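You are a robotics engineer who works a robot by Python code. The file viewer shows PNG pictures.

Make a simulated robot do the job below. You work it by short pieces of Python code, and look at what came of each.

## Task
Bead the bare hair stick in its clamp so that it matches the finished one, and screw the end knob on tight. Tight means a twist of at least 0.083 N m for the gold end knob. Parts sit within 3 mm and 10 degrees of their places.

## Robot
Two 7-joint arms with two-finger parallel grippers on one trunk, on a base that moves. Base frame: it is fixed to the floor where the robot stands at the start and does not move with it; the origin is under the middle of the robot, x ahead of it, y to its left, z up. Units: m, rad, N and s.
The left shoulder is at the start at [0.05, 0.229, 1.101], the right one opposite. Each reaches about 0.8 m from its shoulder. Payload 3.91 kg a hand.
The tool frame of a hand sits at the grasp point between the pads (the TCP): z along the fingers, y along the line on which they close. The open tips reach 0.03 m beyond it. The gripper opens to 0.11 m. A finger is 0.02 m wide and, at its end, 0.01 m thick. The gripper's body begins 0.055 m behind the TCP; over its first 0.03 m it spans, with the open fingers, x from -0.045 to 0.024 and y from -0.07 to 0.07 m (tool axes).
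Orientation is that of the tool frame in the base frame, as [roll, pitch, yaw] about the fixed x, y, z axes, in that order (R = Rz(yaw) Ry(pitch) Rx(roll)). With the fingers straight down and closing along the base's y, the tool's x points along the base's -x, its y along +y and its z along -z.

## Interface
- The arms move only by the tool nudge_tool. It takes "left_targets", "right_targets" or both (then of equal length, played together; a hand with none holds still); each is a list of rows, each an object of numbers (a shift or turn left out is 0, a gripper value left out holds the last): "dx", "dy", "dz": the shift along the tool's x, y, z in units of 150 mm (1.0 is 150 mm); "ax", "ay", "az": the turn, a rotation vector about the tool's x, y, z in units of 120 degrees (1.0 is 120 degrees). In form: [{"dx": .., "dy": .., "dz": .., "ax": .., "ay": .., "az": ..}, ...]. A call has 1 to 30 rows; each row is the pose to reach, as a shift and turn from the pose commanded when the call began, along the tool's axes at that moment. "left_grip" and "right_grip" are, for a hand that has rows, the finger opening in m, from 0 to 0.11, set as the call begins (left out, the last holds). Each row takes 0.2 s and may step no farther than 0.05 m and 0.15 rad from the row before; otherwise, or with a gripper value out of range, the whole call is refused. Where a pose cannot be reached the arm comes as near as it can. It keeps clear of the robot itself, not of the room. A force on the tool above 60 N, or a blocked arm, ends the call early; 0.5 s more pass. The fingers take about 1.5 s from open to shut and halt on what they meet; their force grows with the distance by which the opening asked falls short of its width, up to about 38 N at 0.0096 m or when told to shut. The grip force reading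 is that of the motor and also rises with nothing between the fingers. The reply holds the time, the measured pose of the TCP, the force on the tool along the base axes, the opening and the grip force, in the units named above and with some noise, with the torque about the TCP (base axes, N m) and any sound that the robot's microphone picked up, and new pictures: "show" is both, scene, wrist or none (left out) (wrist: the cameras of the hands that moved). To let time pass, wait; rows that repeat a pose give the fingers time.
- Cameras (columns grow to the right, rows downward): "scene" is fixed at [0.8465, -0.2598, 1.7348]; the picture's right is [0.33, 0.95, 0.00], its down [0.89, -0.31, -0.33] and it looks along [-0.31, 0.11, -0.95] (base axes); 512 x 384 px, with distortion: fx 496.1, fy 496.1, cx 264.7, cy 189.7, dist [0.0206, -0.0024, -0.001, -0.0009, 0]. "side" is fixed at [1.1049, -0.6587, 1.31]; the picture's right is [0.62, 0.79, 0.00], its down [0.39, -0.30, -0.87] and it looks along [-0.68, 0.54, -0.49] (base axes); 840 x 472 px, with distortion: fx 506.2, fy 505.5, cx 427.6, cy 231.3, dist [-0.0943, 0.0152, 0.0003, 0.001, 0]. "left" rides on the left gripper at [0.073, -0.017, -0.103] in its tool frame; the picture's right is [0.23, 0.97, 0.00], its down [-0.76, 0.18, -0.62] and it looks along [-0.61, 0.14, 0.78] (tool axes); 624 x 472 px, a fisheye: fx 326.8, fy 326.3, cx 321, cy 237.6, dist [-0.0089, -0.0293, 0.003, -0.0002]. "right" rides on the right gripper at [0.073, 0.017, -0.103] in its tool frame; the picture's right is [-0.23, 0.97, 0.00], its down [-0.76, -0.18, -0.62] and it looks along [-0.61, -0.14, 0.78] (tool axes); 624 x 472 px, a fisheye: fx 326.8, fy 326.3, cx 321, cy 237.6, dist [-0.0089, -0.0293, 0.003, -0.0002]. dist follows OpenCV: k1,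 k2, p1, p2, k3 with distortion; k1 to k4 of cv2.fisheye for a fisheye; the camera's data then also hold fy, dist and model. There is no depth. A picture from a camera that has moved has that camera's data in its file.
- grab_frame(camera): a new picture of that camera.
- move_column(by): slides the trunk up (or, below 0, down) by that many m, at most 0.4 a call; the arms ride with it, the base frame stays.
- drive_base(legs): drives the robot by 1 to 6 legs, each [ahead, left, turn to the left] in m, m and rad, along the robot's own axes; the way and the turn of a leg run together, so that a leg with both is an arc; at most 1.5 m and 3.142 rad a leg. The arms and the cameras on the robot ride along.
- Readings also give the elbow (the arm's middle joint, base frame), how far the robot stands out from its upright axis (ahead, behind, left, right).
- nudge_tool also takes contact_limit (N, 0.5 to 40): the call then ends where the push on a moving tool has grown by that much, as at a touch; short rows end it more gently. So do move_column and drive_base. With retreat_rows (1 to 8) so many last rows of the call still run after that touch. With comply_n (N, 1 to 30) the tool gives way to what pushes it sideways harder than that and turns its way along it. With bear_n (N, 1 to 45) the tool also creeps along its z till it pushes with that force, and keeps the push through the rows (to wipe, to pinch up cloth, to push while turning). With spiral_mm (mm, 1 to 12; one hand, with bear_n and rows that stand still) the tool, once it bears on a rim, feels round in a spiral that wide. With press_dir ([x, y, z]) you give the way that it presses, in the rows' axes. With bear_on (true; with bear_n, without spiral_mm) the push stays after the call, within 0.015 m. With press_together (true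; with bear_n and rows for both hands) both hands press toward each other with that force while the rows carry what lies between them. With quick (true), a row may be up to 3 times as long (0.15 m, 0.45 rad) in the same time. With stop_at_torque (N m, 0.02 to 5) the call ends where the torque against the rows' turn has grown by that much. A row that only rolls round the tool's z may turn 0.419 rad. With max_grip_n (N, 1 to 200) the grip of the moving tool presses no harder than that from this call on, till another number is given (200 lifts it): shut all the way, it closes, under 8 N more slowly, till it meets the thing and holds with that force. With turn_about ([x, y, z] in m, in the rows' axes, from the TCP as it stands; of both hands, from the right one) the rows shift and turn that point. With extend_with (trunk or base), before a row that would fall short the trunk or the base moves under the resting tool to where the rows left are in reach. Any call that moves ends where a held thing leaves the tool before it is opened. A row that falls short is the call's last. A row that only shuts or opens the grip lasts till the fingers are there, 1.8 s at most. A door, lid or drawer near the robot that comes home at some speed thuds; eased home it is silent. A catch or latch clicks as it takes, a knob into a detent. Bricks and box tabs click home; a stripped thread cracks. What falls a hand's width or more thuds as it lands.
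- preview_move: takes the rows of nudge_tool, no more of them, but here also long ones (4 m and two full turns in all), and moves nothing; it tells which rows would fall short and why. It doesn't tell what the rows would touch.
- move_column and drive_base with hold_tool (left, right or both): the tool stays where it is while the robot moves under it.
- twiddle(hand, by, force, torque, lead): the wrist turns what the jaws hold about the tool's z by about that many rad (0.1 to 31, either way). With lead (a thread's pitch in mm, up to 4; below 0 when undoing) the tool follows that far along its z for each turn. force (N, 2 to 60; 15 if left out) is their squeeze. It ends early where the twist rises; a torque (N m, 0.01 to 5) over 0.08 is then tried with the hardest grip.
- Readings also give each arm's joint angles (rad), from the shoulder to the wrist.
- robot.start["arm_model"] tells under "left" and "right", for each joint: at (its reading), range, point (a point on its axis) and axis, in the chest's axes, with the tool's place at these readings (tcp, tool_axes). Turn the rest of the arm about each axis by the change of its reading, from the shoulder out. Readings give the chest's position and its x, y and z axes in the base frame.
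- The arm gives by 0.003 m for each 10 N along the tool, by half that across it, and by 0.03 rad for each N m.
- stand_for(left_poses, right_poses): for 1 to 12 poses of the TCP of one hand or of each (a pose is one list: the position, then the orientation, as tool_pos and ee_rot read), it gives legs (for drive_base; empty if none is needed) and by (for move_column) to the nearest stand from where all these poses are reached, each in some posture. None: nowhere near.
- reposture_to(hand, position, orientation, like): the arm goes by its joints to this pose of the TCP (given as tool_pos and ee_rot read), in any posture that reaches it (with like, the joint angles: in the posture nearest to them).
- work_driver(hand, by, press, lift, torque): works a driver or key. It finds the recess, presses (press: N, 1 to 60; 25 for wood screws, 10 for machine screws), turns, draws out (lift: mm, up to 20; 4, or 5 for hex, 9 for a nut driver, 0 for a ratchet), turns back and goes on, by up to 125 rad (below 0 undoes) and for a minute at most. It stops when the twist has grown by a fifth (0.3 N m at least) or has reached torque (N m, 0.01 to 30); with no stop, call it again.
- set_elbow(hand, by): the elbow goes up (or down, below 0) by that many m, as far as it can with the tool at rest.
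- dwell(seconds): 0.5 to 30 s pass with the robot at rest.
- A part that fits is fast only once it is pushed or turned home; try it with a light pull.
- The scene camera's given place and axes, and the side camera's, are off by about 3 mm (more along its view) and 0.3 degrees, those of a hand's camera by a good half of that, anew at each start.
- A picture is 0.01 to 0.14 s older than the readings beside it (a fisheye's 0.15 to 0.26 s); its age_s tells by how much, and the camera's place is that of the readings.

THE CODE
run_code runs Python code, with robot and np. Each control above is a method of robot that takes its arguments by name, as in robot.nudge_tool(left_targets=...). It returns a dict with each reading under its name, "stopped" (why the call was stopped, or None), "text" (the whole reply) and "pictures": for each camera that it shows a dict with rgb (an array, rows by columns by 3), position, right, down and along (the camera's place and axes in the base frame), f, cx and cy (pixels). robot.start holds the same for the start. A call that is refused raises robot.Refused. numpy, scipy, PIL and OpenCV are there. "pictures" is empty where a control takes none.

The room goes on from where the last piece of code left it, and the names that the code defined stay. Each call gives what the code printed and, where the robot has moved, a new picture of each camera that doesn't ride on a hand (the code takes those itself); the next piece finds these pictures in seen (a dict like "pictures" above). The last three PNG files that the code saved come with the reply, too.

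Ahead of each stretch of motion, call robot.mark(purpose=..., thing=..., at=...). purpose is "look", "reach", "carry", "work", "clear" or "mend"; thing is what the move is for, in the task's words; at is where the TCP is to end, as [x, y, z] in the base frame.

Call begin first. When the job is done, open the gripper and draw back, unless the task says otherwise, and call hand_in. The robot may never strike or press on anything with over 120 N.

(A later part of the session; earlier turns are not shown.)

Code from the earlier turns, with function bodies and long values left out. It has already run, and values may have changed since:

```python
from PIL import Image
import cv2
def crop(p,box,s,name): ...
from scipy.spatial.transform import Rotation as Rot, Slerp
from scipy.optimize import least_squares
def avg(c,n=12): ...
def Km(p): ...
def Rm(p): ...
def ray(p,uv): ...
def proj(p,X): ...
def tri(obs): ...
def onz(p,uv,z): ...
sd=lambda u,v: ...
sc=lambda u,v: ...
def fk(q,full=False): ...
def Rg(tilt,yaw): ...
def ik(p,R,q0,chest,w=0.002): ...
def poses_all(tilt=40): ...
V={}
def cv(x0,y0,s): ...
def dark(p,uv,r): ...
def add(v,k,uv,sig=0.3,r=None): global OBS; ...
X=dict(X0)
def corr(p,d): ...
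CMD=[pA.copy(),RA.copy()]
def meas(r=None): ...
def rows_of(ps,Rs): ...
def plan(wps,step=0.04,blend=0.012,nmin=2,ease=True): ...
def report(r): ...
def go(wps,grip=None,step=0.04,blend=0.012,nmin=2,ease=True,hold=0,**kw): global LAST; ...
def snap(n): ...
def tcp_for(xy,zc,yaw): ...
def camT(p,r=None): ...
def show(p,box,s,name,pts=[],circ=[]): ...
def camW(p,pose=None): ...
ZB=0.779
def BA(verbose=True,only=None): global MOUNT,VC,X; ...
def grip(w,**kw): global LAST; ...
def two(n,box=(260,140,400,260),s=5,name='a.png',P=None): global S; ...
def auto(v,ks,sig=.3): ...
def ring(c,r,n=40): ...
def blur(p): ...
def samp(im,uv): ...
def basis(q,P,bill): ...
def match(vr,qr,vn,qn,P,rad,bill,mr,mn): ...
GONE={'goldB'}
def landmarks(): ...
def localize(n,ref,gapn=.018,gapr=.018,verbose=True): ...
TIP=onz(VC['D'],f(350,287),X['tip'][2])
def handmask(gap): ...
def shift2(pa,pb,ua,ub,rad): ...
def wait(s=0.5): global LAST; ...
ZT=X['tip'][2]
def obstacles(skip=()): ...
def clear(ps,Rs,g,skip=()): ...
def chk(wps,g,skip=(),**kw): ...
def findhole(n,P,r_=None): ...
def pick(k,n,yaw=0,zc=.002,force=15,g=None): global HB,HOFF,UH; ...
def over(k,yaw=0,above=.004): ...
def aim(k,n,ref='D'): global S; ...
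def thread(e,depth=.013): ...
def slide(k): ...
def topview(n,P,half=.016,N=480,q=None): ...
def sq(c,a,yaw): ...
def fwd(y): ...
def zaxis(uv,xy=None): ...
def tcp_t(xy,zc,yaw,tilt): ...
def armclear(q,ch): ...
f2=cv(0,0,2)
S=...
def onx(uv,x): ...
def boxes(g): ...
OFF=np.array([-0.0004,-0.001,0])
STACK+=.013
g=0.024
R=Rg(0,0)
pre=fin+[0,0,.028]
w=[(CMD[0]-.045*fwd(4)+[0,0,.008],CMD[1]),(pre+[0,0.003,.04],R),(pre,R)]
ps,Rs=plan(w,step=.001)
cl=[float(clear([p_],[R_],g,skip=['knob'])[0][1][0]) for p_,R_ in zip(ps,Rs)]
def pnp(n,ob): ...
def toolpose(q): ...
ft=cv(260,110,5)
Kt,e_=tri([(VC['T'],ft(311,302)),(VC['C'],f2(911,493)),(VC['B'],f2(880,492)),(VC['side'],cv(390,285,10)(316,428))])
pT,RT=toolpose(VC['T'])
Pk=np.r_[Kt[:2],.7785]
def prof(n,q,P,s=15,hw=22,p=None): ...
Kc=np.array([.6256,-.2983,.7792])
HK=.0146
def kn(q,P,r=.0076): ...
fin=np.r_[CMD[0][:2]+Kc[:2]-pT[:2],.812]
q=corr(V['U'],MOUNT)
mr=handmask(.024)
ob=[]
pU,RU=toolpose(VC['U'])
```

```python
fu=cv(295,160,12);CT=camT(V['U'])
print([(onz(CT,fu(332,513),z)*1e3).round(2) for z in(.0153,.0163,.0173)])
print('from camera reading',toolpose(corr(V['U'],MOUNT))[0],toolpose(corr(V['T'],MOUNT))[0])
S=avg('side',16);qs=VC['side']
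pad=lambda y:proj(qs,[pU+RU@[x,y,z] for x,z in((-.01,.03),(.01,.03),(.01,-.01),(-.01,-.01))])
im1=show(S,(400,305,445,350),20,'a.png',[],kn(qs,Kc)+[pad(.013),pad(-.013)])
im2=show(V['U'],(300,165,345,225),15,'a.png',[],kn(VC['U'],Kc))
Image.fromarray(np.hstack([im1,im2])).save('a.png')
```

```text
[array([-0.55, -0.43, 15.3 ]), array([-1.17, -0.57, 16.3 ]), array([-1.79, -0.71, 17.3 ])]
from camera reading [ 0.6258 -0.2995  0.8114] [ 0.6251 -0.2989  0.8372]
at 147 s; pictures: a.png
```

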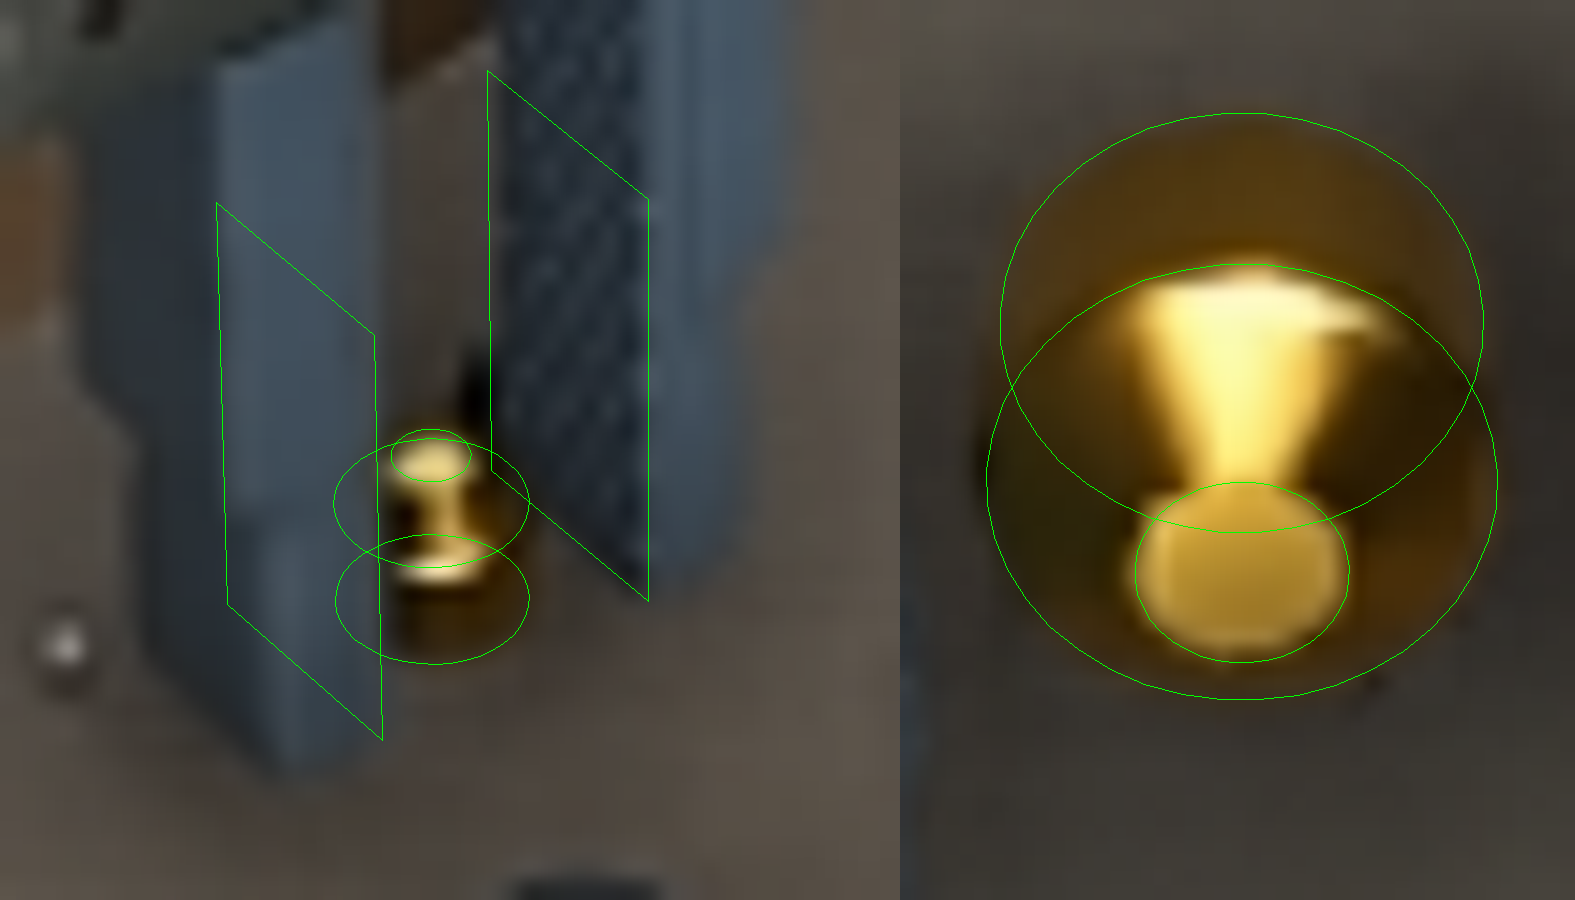

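```python
go([(CMD[0]+[-.0014,.0004,.0003],R)],nmin=1)
r=grip(0,max_grip_n=20)
def locT(n):
    q=corr(V[n],MOUNT);ob=[]
    for k,rad in [('green',.008),('silver',.012),('p4',.005),('p5',.005),('p6',.005),('p7',.005),('cl1',.005)]:
        m=match(V['T'],VC['T'],V[n],q,X[k],rad,False,mr,mr)
        if m and m[1]>.7: ob.append((X[k],m[0],.4))
    VC[n]=pnp(n,ob);return toolpose(VC[n])
snap('U2');pU,RU=locT('U2');KOFF=RU.T@(Kc-pU);print(pU,KOFF*1e3);KOFF[1]=0
show(V['U2'],(300,165,345,225),15,'b.png',[],kn(VC['U2'],pU+RU@KOFF))
GONE.add('knob')
if .012<r['right_finger_gap']<.018:
    p=np.array([TIP[0]-.0005-KOFF[0],TIP[1]-.0007,ZT+KOFF[2]+.02])
    w=[(CMD[0]+[0,0,.05],R),(p+[-.075,-.075,-.04],R),(p+[-.035,-.035,.004],R),(p,R)]
    print(robot.preview_move(right_targets=rows_of(*plan(w,step=.03)))['text'])
    if chk(w,.015,skip=['pinknob'])>.005:
        robot.mark(purpose='carry',thing='gold end knob',at=[p[0],p[1],ZT+.029])
        r=go(w,step=.03,hold=2);snap('W');two('W',(290,130,360,220),8);crop(V['W'],(0,0,624,472),2,'c.png');print(r['right_joint angles'])
```

```text
t 147.0 stop: None | pos [ 0.6243 -0.2996  0.812 ] err mm [-0.3 -0.8 -0.3] rot [-1. -4. -2.] F [0.2, 0.1, 1.1] gap 0.0239 gF 0.1 chest 1.1077
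{"right joints allow a turn about the tool's z of": [2.094, -3.84]}
t 148.0 stop: None | pos [ 0.6242 -0.2996  0.812 ] err mm [-0.4 -0.8 -0.3] rot [-1. -4. -2.] F [0.4, -0.6, 0.1] gap 0.015 gF 17.7 chest 1.1077
{'left_mean force': [-0.12, -0.03, -0.12], 'right_mean force': [0.16, -0.07, -0.22], "right joints allow a turn about the tool's z of": [2.094, -3.84]}
rms 0.44 cam vs cmd [-0.12  0.26 -1.58] [ 0.7 -7.  -3.9]
[ 0.6253 -0.2982  0.8102] [ 0.0703  0.1485 31.0252]
every row is in reach
[('p8', 0.0047, 'tip-1'), ('p9', 0.0071, 'tip1'), ('bare', 0.0232, 'tip-1'), ('silver', 0.0251, 'tip1'), ('p6', 0.0274, 'tip-1')]
at 148 s; pictures: scene, side, b.png
```

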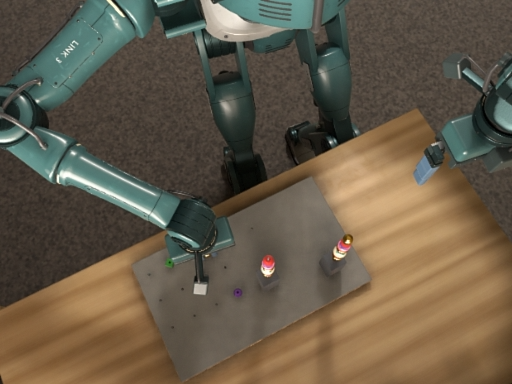

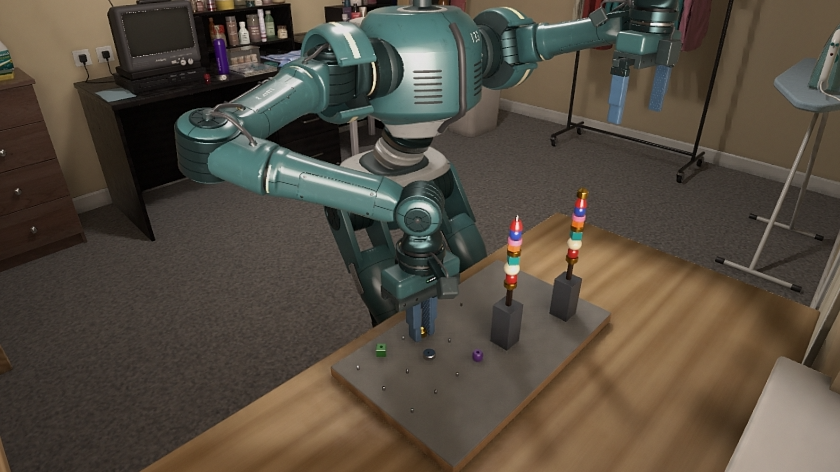

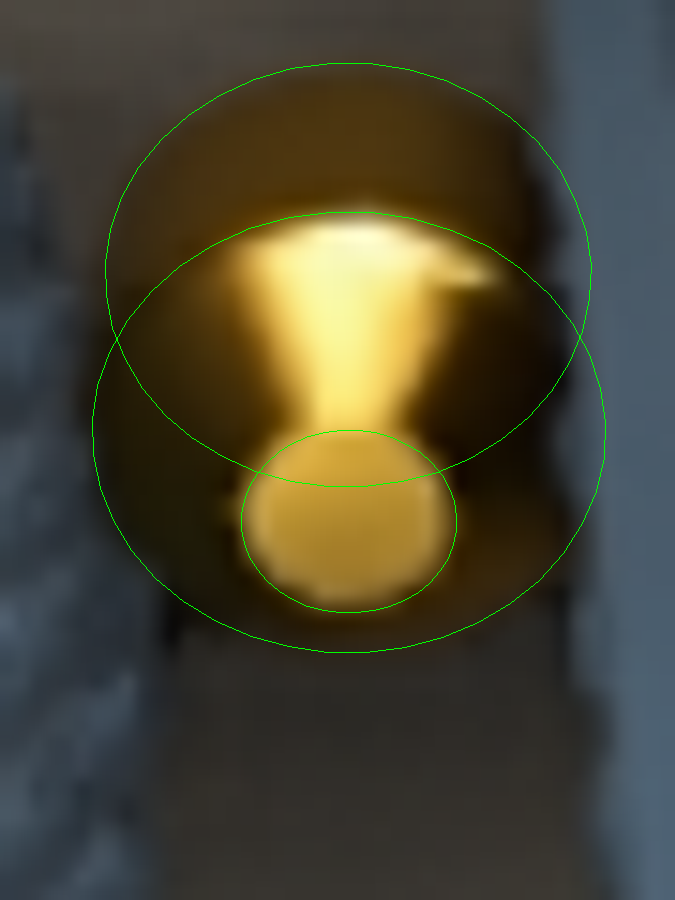

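```python
robot.mark(purpose='carry',thing='gold end knob',at=[p[0],p[1],ZT+.029])
r=go(w,step=.03,hold=2);snap('W');two('W',(290,130,360,220),8);crop(V['W'],(0,0,624,472),2,'c.png');print(r['right_joint angles'])
```

```text
t 151.4 stop: None | pos [ 0.7136 -0.205   1.048 ] err mm [-0.2  0.1  0.3] rot [-1. -4. -2.] F [0.1, 0.7, 0.2] gap 0.015 gF 18.1 chest 1.1038
{'left_mean force': [0.18, -0.11, 0.22], 'right_mean force': [-0.31, 0.04, -0.22], "right joints allow a turn about the tool's z of": [2.094, -3.84]}
side box 488 165
[1.82, 0.688, -1.517, 1.506, -1.389, 1.791, 0.846]
at 151 s; pictures: scene, side, a.png, c.png
```

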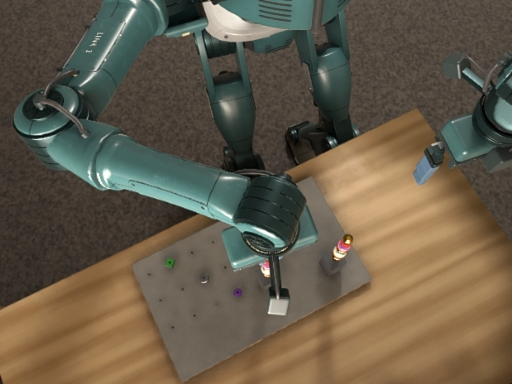

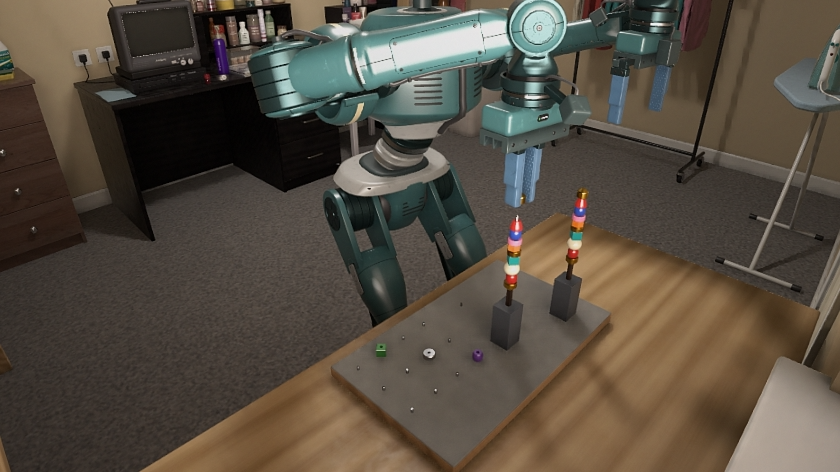

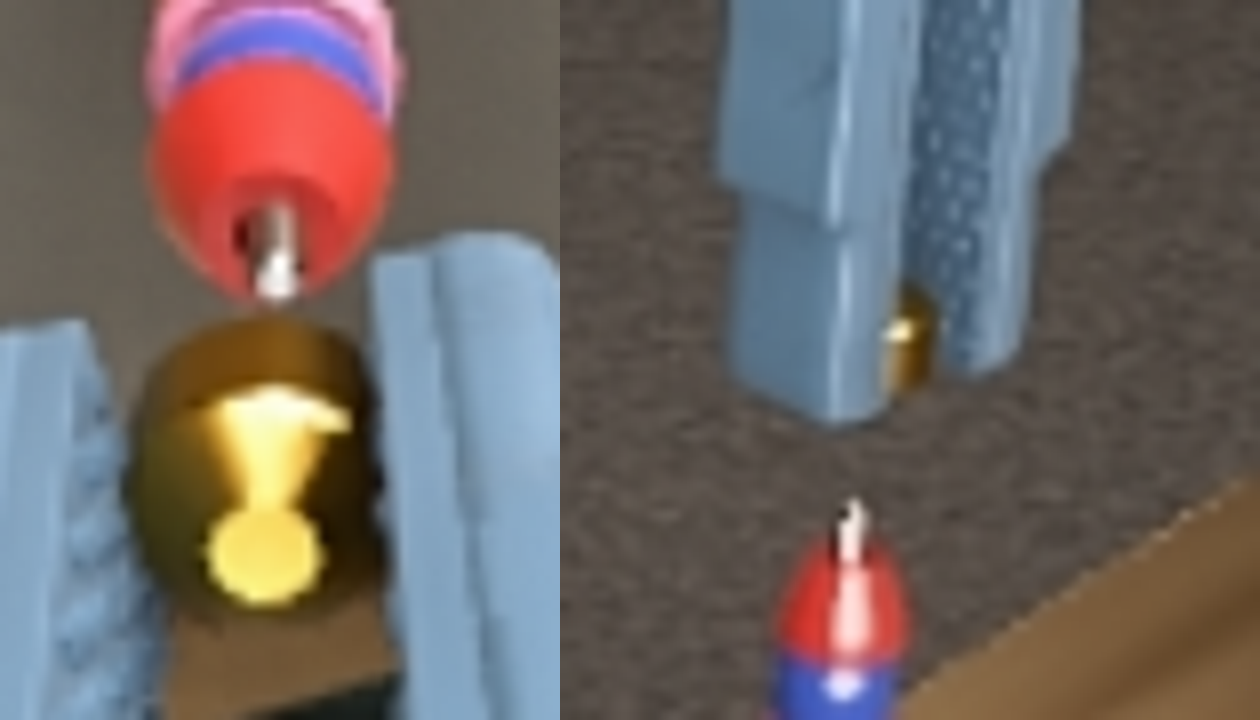

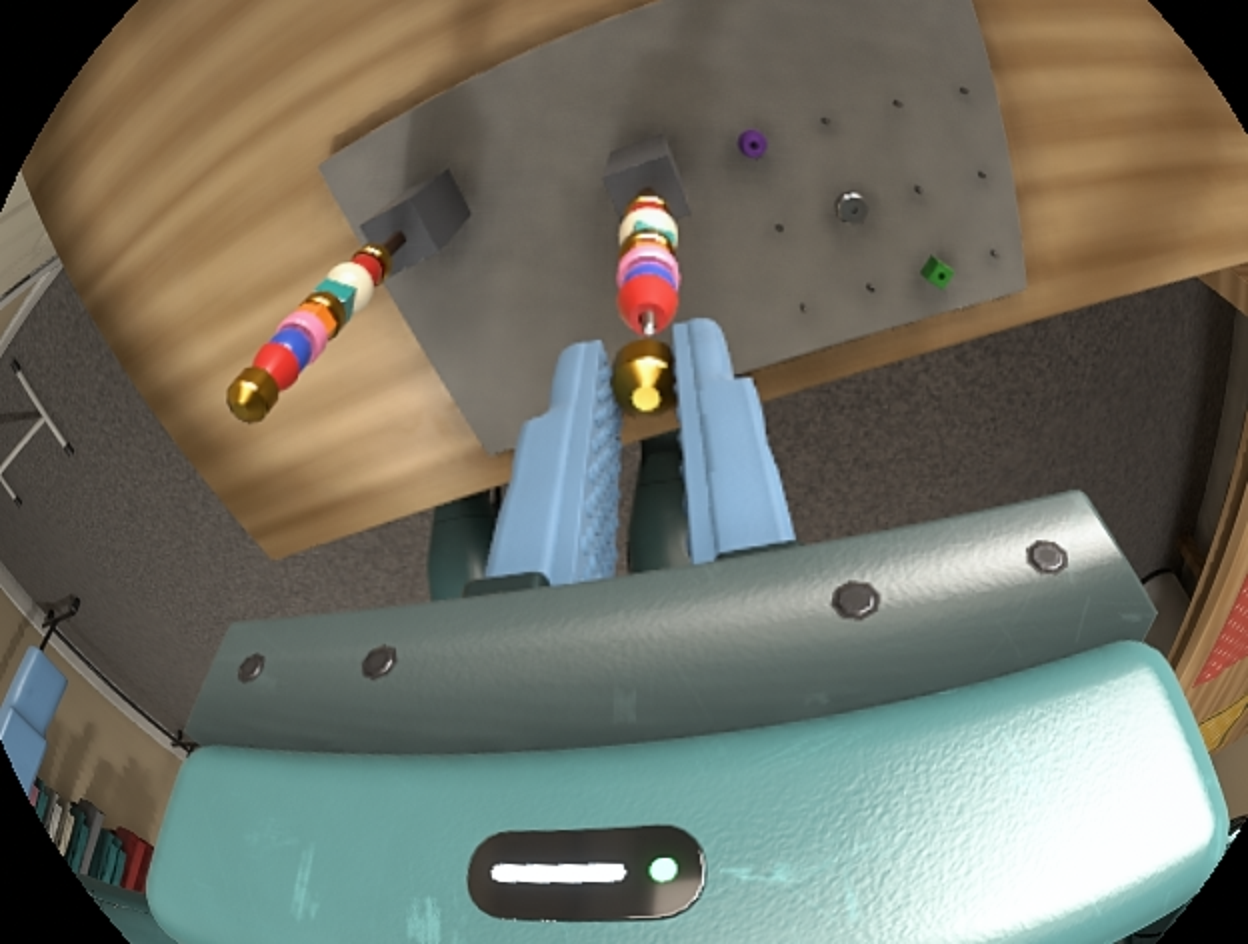

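```python
fw=cv(290,130,8)
ob=[(X['purple'],dark(V['W'],f2(753,144),3),.3),(X['green'],dark(V['W'],f2(941,275),2.6),.3),(TIP,fw(273,281),.5),(np.r_[TIP[:2],.9887],fw(272,236),.6),(X['knobF'],f2(254,392),1.5),(X['cf1'],f2(471,213),.7)]+[(X[k],dark(V['W'],f2(*u),3.5),.6) for k,u in dict(p1=(826,120),p2=(897,103),p3=(963,90),p4=(918,189),p5=(982,175),p6=(779,228),p8=(803,307),p9=(870,287)).items()]
VC['W']=pnp('W',ob);pW,RW=toolpose(VC['W']);kb=pW+RW@KOFF;print('knob base',kb,'needed',(TIP-kb)*1e3)
S=avg('side',16)
pad=lambda y:proj(qs,[pW+RW@[x,y,z] for x,z in((-.01,.03),(.01,.03),(.01,-.01),(-.01,-.01))])
im1=show(S,(497,180,542,225),20,'a.png',[proj(qs,TIP)],kn(qs,kb)+[pad(.0085),pad(-.0085)])
im2=show(V['W'],(300,135,345,210),12,'a.png',[proj(VC['W'],TIP)],kn(VC['W'],kb)+[proj(VC['W'],ring(np.r_[TIP[:2],.9887],.005)),proj(VC['W'],ring(np.r_[TIP[:2],.977],.0082))])
Image.fromarray(np.hstack([im1,im2])).save('a.png')
```

```text
rms 0.58 cam vs cmd [0.53 0.88 0.8 ] [ 0.  -2.1 -4.2]
knob base [ 0.7147 -0.2039  1.0173] needed [ -0.3778  -0.4941 -20.6549]
at 151 s; pictures: a.png
```

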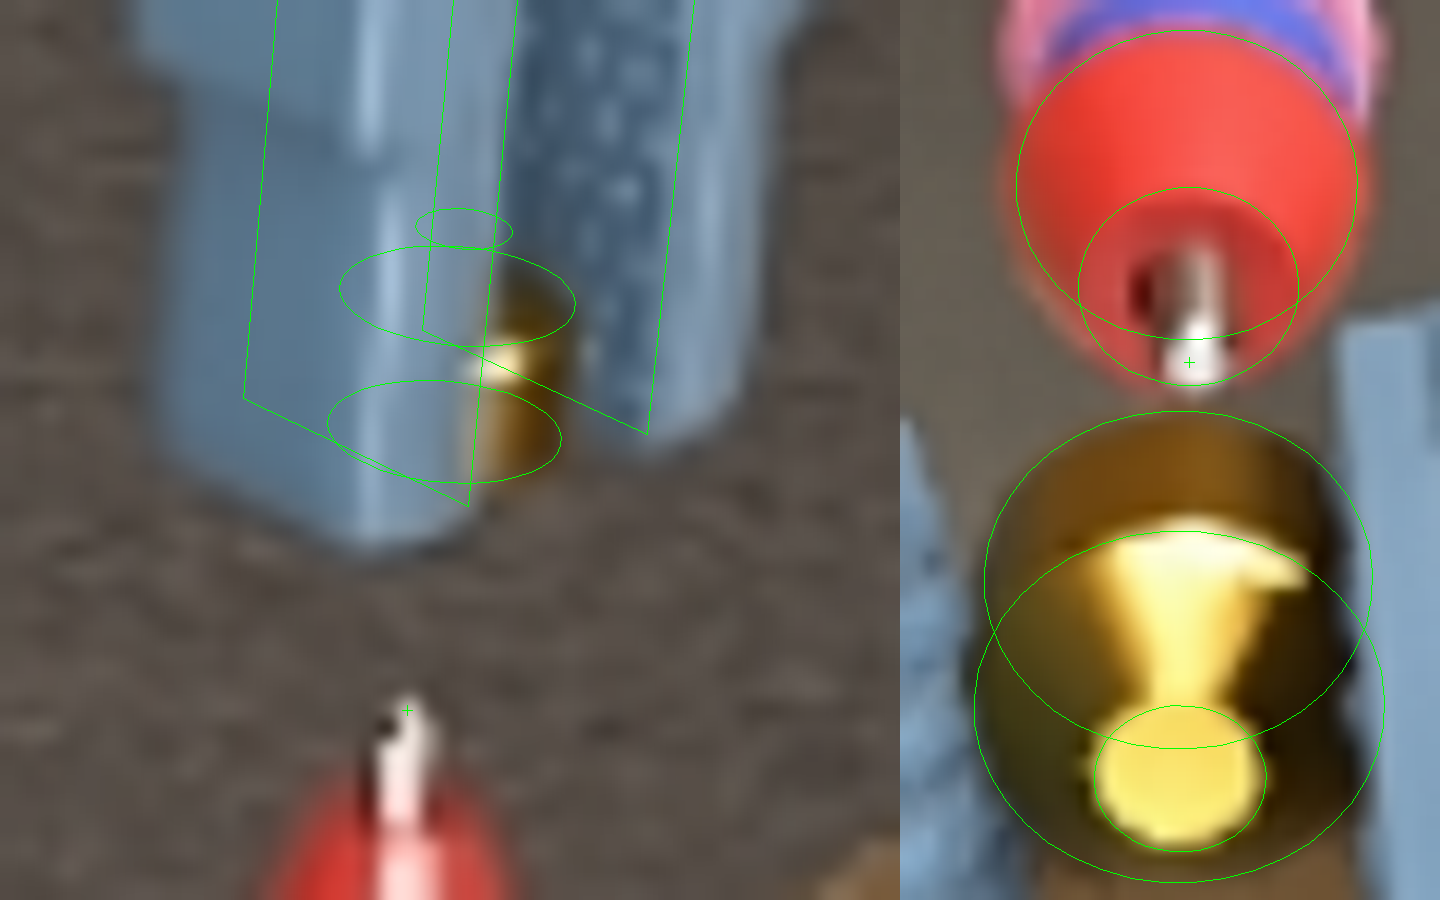

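```python
c=CMD[0]+[-.0002,-.0006,0];Z0=CMD[0][2]-.0197;print('TCP z with knob base at tip',Z0)
zs=[-.003,-.008,-.013,-.016,-.018,-.019,-.020,-.021,-.022,-.023,-.024,-.025]
ps=[c+[0,0,z] for z in zs]
r=robot.nudge_tool(right_targets=rows_of(ps,[R]*len(ps)),contact_limit=3);LAST=r;print(r['text'])
CMD[0]=np.r_[c[:2],r['right_tool_pos'][2]] if r['stopped'] else ps[-1]
wait();snap('X');two('X',(290,130,360,220),8)
```

```text
TCP z with knob base at tip 1.0279628835845969
t: 154.6
left_tool_pos: [0.6905, 0.0858, 1.1042]
left_ee_rot: [-3.141, -0.001, 3.141]
left_wrist_force: [0.5, -0.6, -0.3]
left_moment: [0.03, -0.01, 0.01]
left_finger_gap: 0.11
left_grasp_force: 0.0
left_joint angles: [1.843, 0.38, -1.351, 1.405, -1.361, 1.922, -2.051]
left_elbow: [0.5435, 0.3254, 1.1888]
right_tool_pos: [0.7132, -0.2066, 1.0239]
right_ee_rot: [3.141, -0.004, -0.002]
right_wrist_force: [-0.4, 0.3, 0.7]
right_moment: [-0.01, -0.01, 0.02]
right_finger_gap: 0.015
right_grasp_force: 18.1
right_joint angles: [1.782, 0.705, -1.529, 1.539, -1.415, 1.751, 0.855]
right_elbow: [0.5038, -0.4158, 1.1585]
right joints allow a turn about the tool's z of: [2.094, -3.84]
trunk travel left (down, up): [-0.324, 0.179]
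robot x, y, heading: [0.2075, 0.0006, -0.005]
stands out: [0.603, 0.295, 0.394, 0.478]
chest position: [0.2094, 0.0002, 1.1038]
chest axes: [[1.0, 0.0, 0.0001], [0.0, 1.0, 0.0], [-0.0001, 0.0, 1.0]]
stopped in row 12 (right hand): the force on the tool changed by as much as was asked; the commanded pose now lies on the row's line, as far along as the tool got
t 155.1 stop: None | pos [ 0.7132 -0.2066  1.0239] err mm [-0.4 -0.9  0. ] rot [-1. -4. -2.] F [-1.2, -0.1, 0.2] gap 0.015 gF 17.5 chest 1.1038
{'left_mean force': [-0.26, -0.02, -0.03], 'right_mean force': [-0.09, 0.17, 0.95]}
side box 486 181
at 155 s; pictures: scene, side, a.png
```

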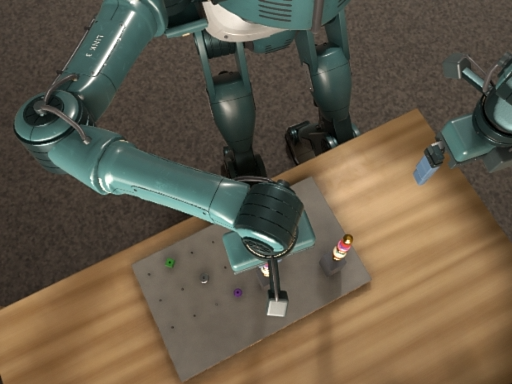

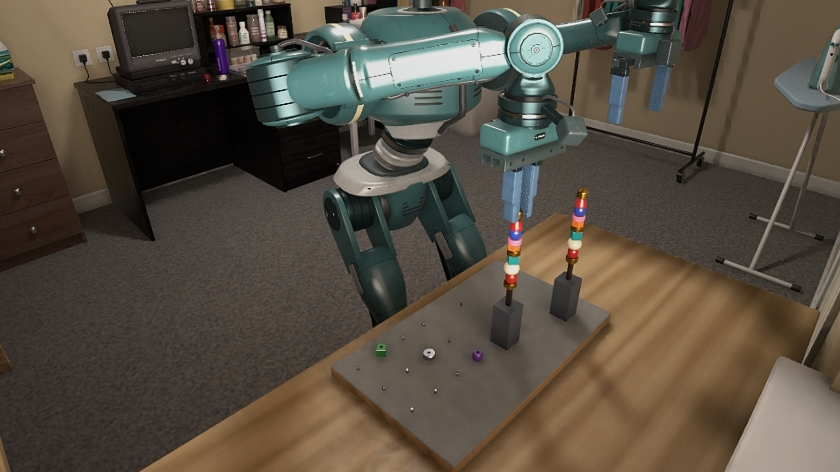

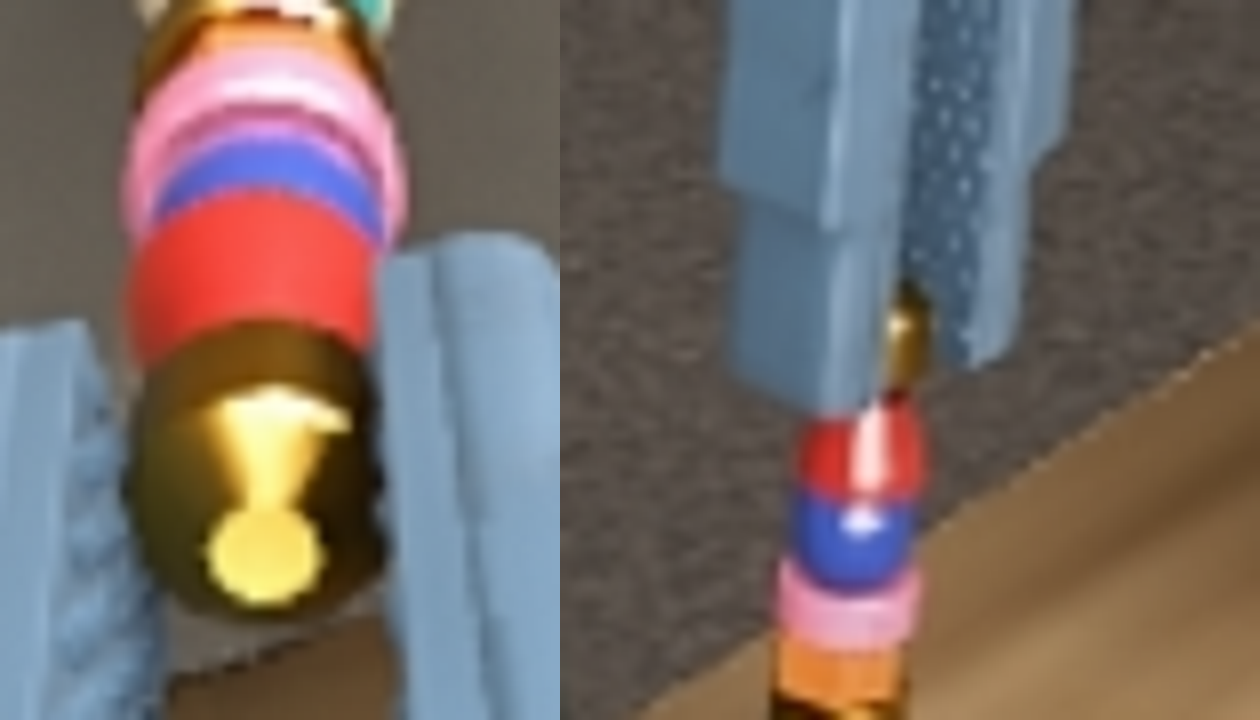

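```python
robot.mark(purpose='work',thing='gold end knob',at=[CMD[0][0],CMD[0][1],1.021])
rows=[{'az':float(a/np.radians(120))} for a in np.linspace(0,1.8,10)[1:]]
r=robot.nudge_tool(right_targets=rows,bear_n=3,stop_at_torque=0.08);LAST=r
def rt(r): print('\n'.join(l for l in r['text'].split('\n') if not l.startswith(('left','chest a','stands','robot x','trunk'))))
rt(r)
CMD[0],CMD[1]=np.r_[CMD[0][:2],r['right_tool_pos'][2]],meas(r)[1]
snap('Y');two('Y',(290,130,360,220),8)
```

```text
t: 157.3
right_tool_pos: [0.7129, -0.2061, 1.0236]
right_ee_rot: [-3.137, 0.001, -1.805]
right_wrist_force: [0.1, 0.2, 1.9]
right_moment: [-0.06, -0.02, -0.01]
right_finger_gap: 0.015
right_grasp_force: 18.1
right_joint angles: [1.813, 0.705, -1.576, 1.543, -1.393, 1.724, 2.655]
right_elbow: [0.5044, -0.4132, 1.1642]
right joints allow a turn about the tool's z of: [0.349, -5.585]
chest position: [0.2093, 0.0002, 1.1038]
side box 486 181
at 157 s; pictures: scene, side, a.png
```

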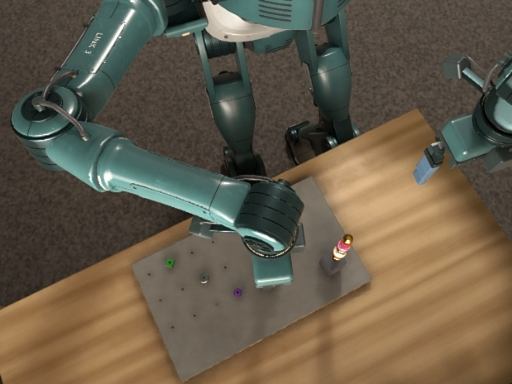

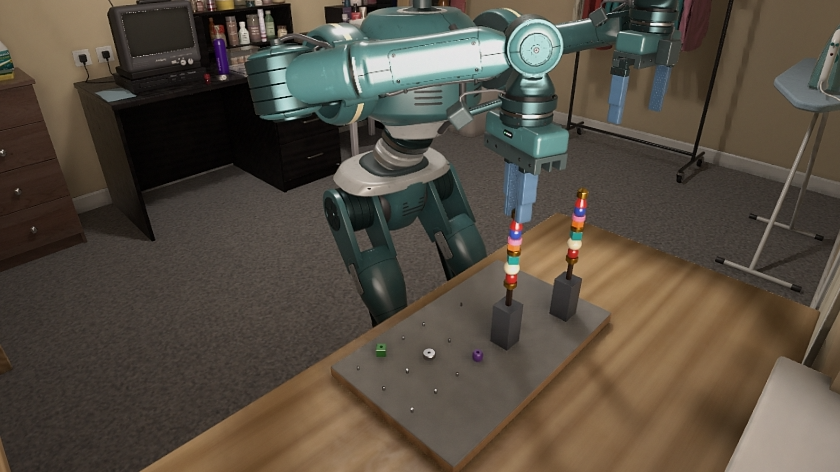

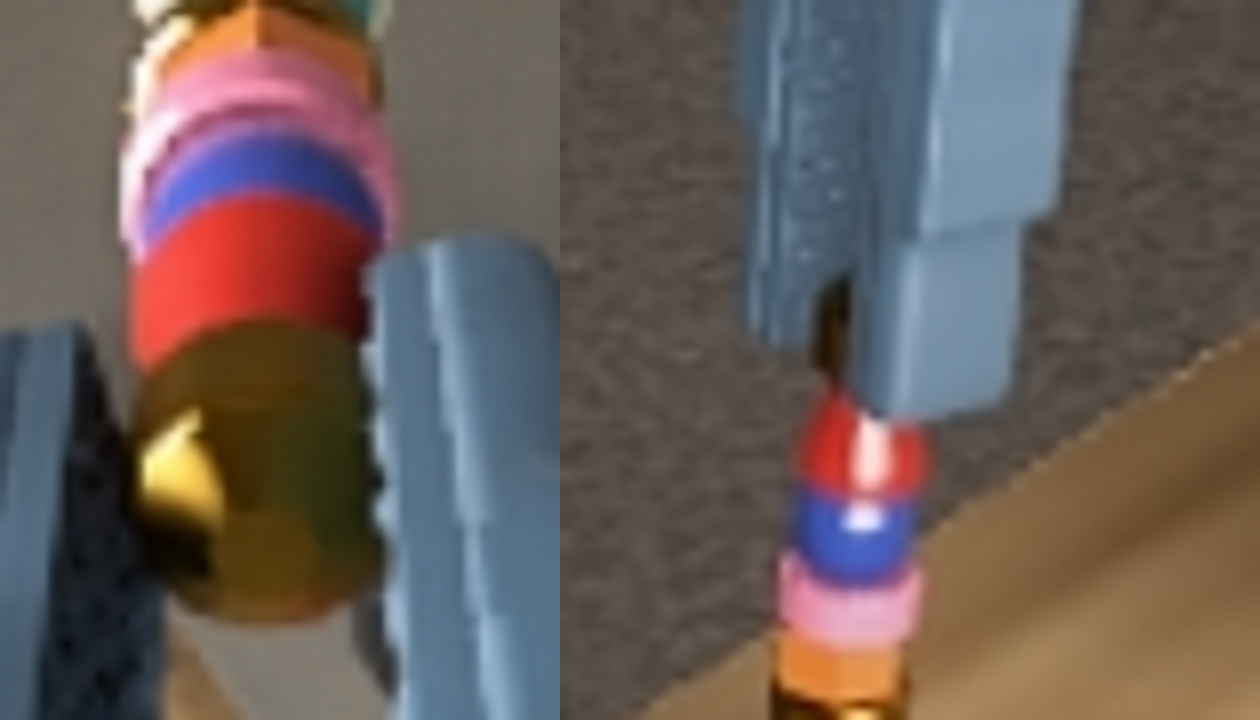

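```python
r=robot.twiddle(hand='right',by=25,force=15,torque=0.12,lead=0.8);LAST=r;rt(r)
CMD[0],CMD[1]=meas(r)
snap('Z');two('Z',(290,130,360,220),8);crop(S,(480,170,610,310),8,'c.png')
```

```text
t: 220.8
right_tool_pos: [0.7125, -0.2047, 1.021]
right_ee_rot: [3.141, -0.004, -0.9]
right_wrist_force: [-0.2, -0.1, 0.5]
right_mean force: [-0.23, 0.34, 0.12]
right_moment: [0.02, -0.01, 0.01]
right_finger_gap: 0.0243
right_grasp_force: 0.0
right_joint angles: [1.543, 0.665, -1.187, 1.543, -1.607, 1.937, 1.766]
right_elbow: [0.5146, -0.4077, 1.1064]
chest position: [0.2094, 0.0002, 1.1038]
fingers rolled: 24.19
strokes: 10
stopped: the twist at the wrist rose to the torque asked for
side box 485 182
at 221 s; pictures: scene, side, a.png, c.png
```

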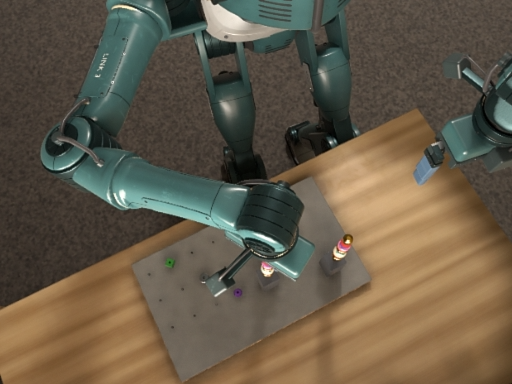

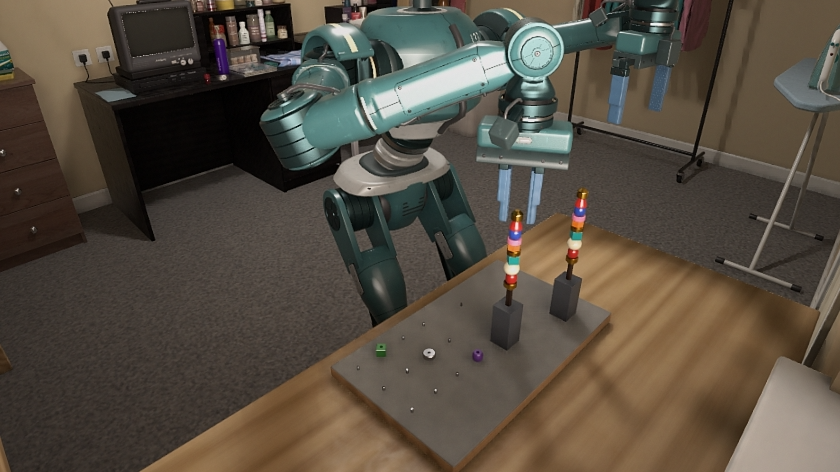

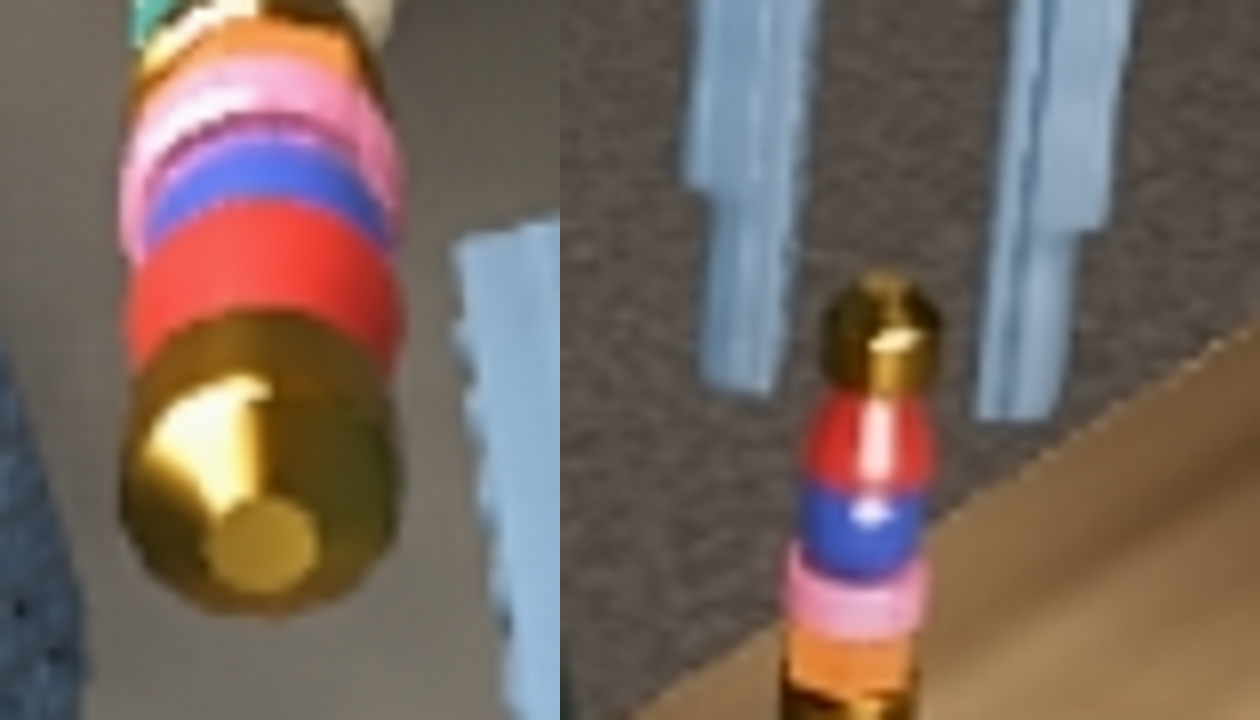

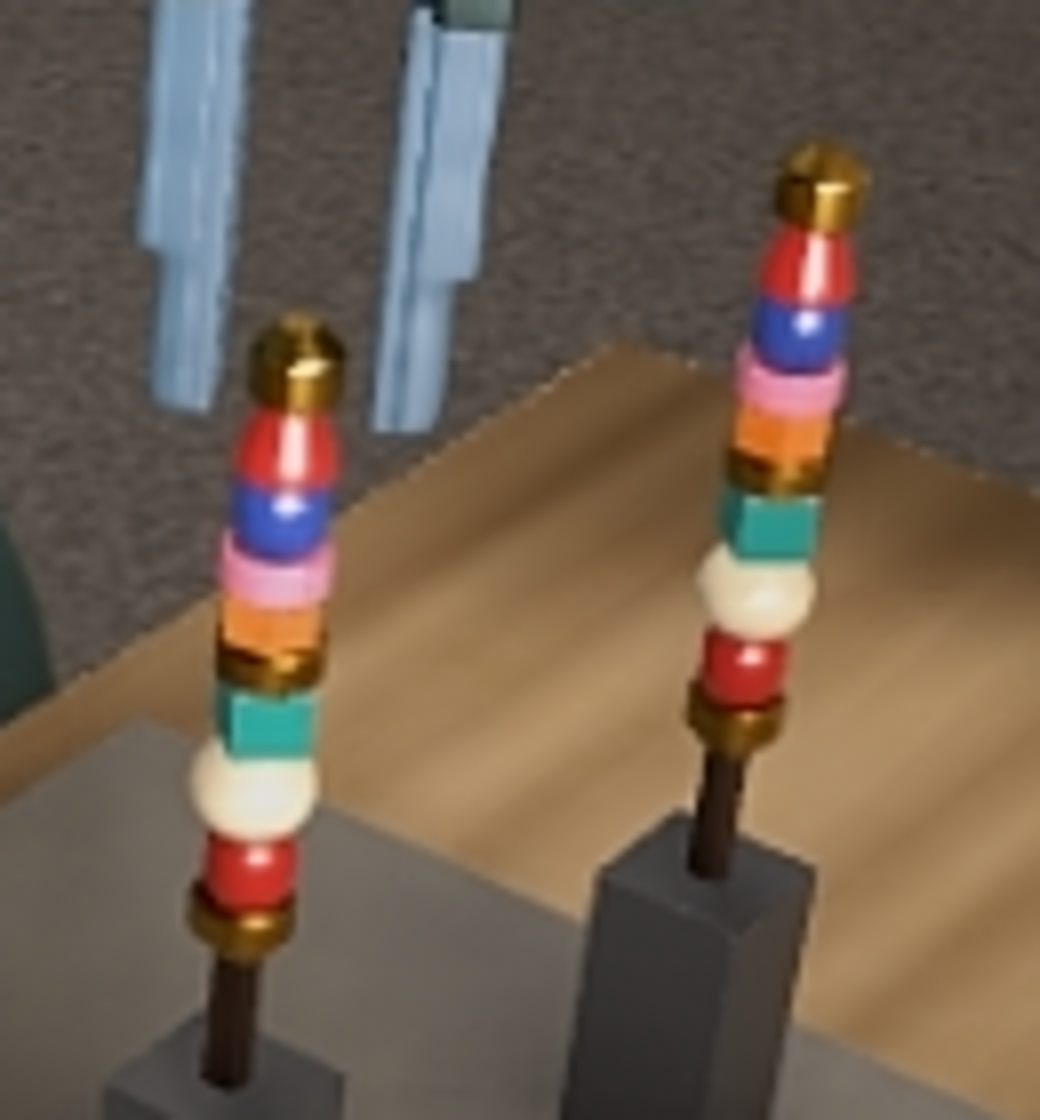

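```python
print({k:v for k,v in r.items() if k not in robot.start})
S=avg('side',24)
def upright(xy,p,q):
    d=np.r_[xy,0]-q['position'];d[2]=0;d/=np.linalg.norm(d);a=np.array([d[1],-d[0],0])
    zz,xx=np.mgrid[1.015:.865:1200j,-.02:.02:320j]
    P=np.r_[xy,0]+xx.reshape(-1,1)*a+zz.reshape(-1,1)*[0,0,1]
    uv=proj(q,P).reshape(1200,320,2).astype(np.float32);return cv2.remap(p['rgb'],uv[...,0],uv[...,1],cv2.INTER_CUBIC)
im=np.hstack([upright(TIP[:2],S,qs),upright(X['knobF'][:2],S,qs)]).copy()
for z in np.arange(.87,1.011,.01):
    y=int((1.015-z)*8000);cv2.line(im,(290,y),(350,y),(0,255,0),1)
Image.fromarray(im).save('a.png')
```

```text
{'left_mean force': [-0.12, 0.03, -0.28], 'right_mean force': [-0.23, 0.34, 0.12], 'fingers rolled': 24.19, 'strokes': 10}
at 221 s; pictures: a.png
```

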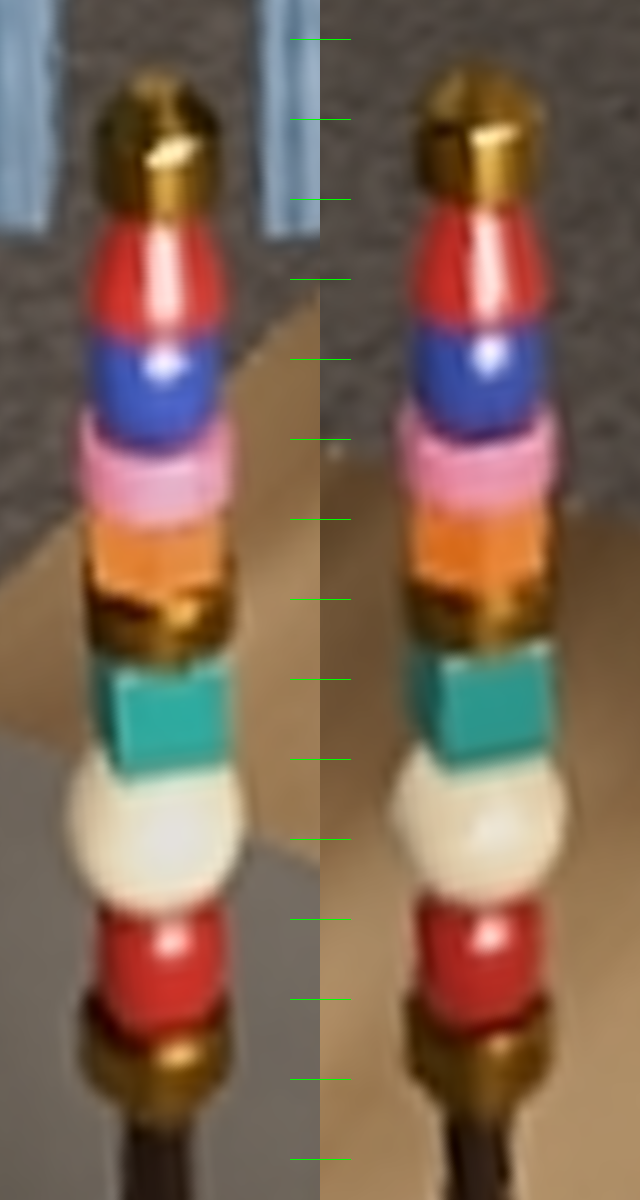

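```python
Rb=Rot.from_euler('y',-15,degrees=True).as_matrix()@CMD[1]
w=[(CMD[0]+[0,0,.04],CMD[1]),(CMD[0]+[-.11,-.04,.07],Rb)]
t=robot.preview_move(right_targets=rows_of(*plan(w,step=.025)))['text'];print(t)
chk(w,.06)
if 'every row' in t:
    robot.mark(purpose='clear',thing='gold end knob',at=list(w[-1][0]))
    r=go(w,grip=.06,step=.025)
    S=avg('side',16);crop(S,(340,170,620,420),4.5,'a.png');SC=avg('scene',8)
    for k in('green','purple'): print(k,dark(SC,proj(VC['scene'],X[k]),2)-proj(VC['scene'],X[k]))
```

```text
every row is in reach
[('bare', 0.0194, 'tip-1'), ('fin', 0.0798, 'fin-1'), ('bareclamp', 0.1423, 'tip-1'), ('finclamp', 0.1612, 'tip-1'), ('purple', 0.2026, 'tip1')]
t 223.3 stop: None | pos [ 0.6015 -0.2442  1.0916] err mm [-1.   0.5  0.6] rot [ 2.  6. -6.] F [-0.3, -0.2, 0.5] gap 0.0594 gF 0.1 chest 1.1042
{"right joints allow a turn about the tool's z of": [1.047, -4.887]}
green [0.0231 0.0114]
purple [ 0.0085 -0.0756]
at 223 s; pictures: scene, side, a.png
```

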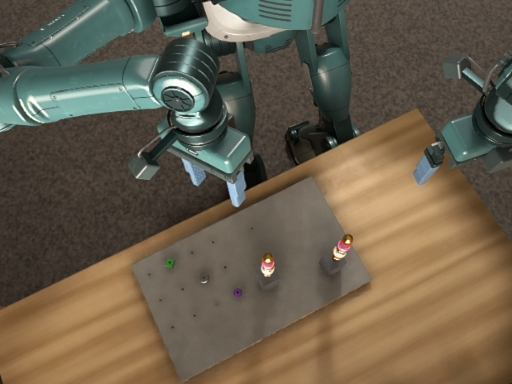

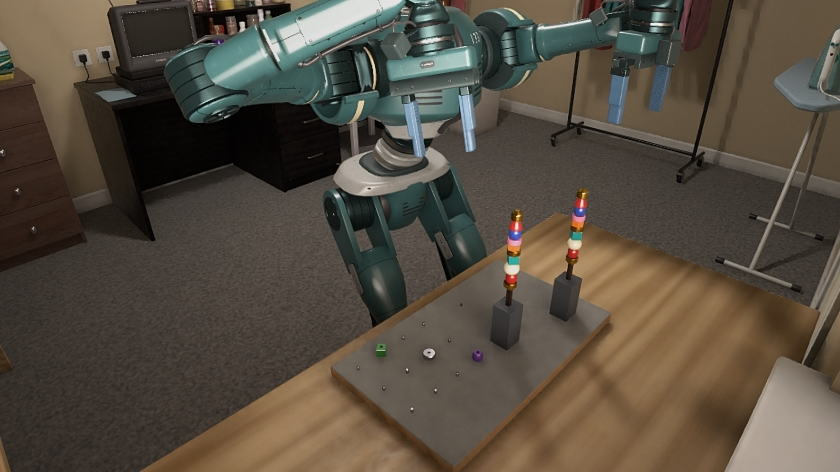

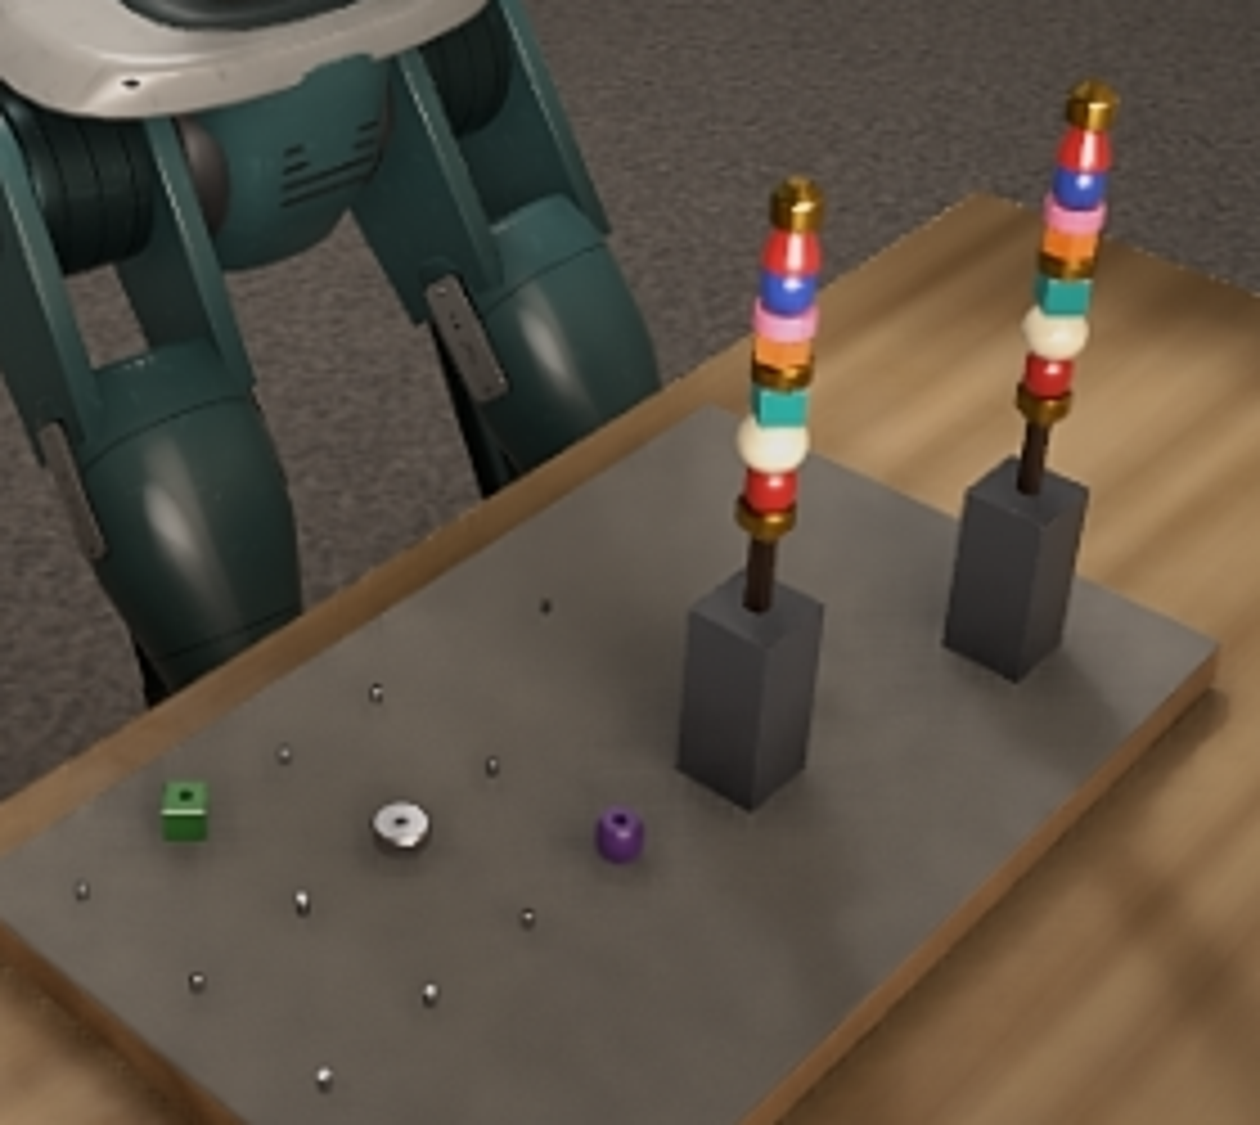

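Request:
hand_in()

```text
Handed in.
```

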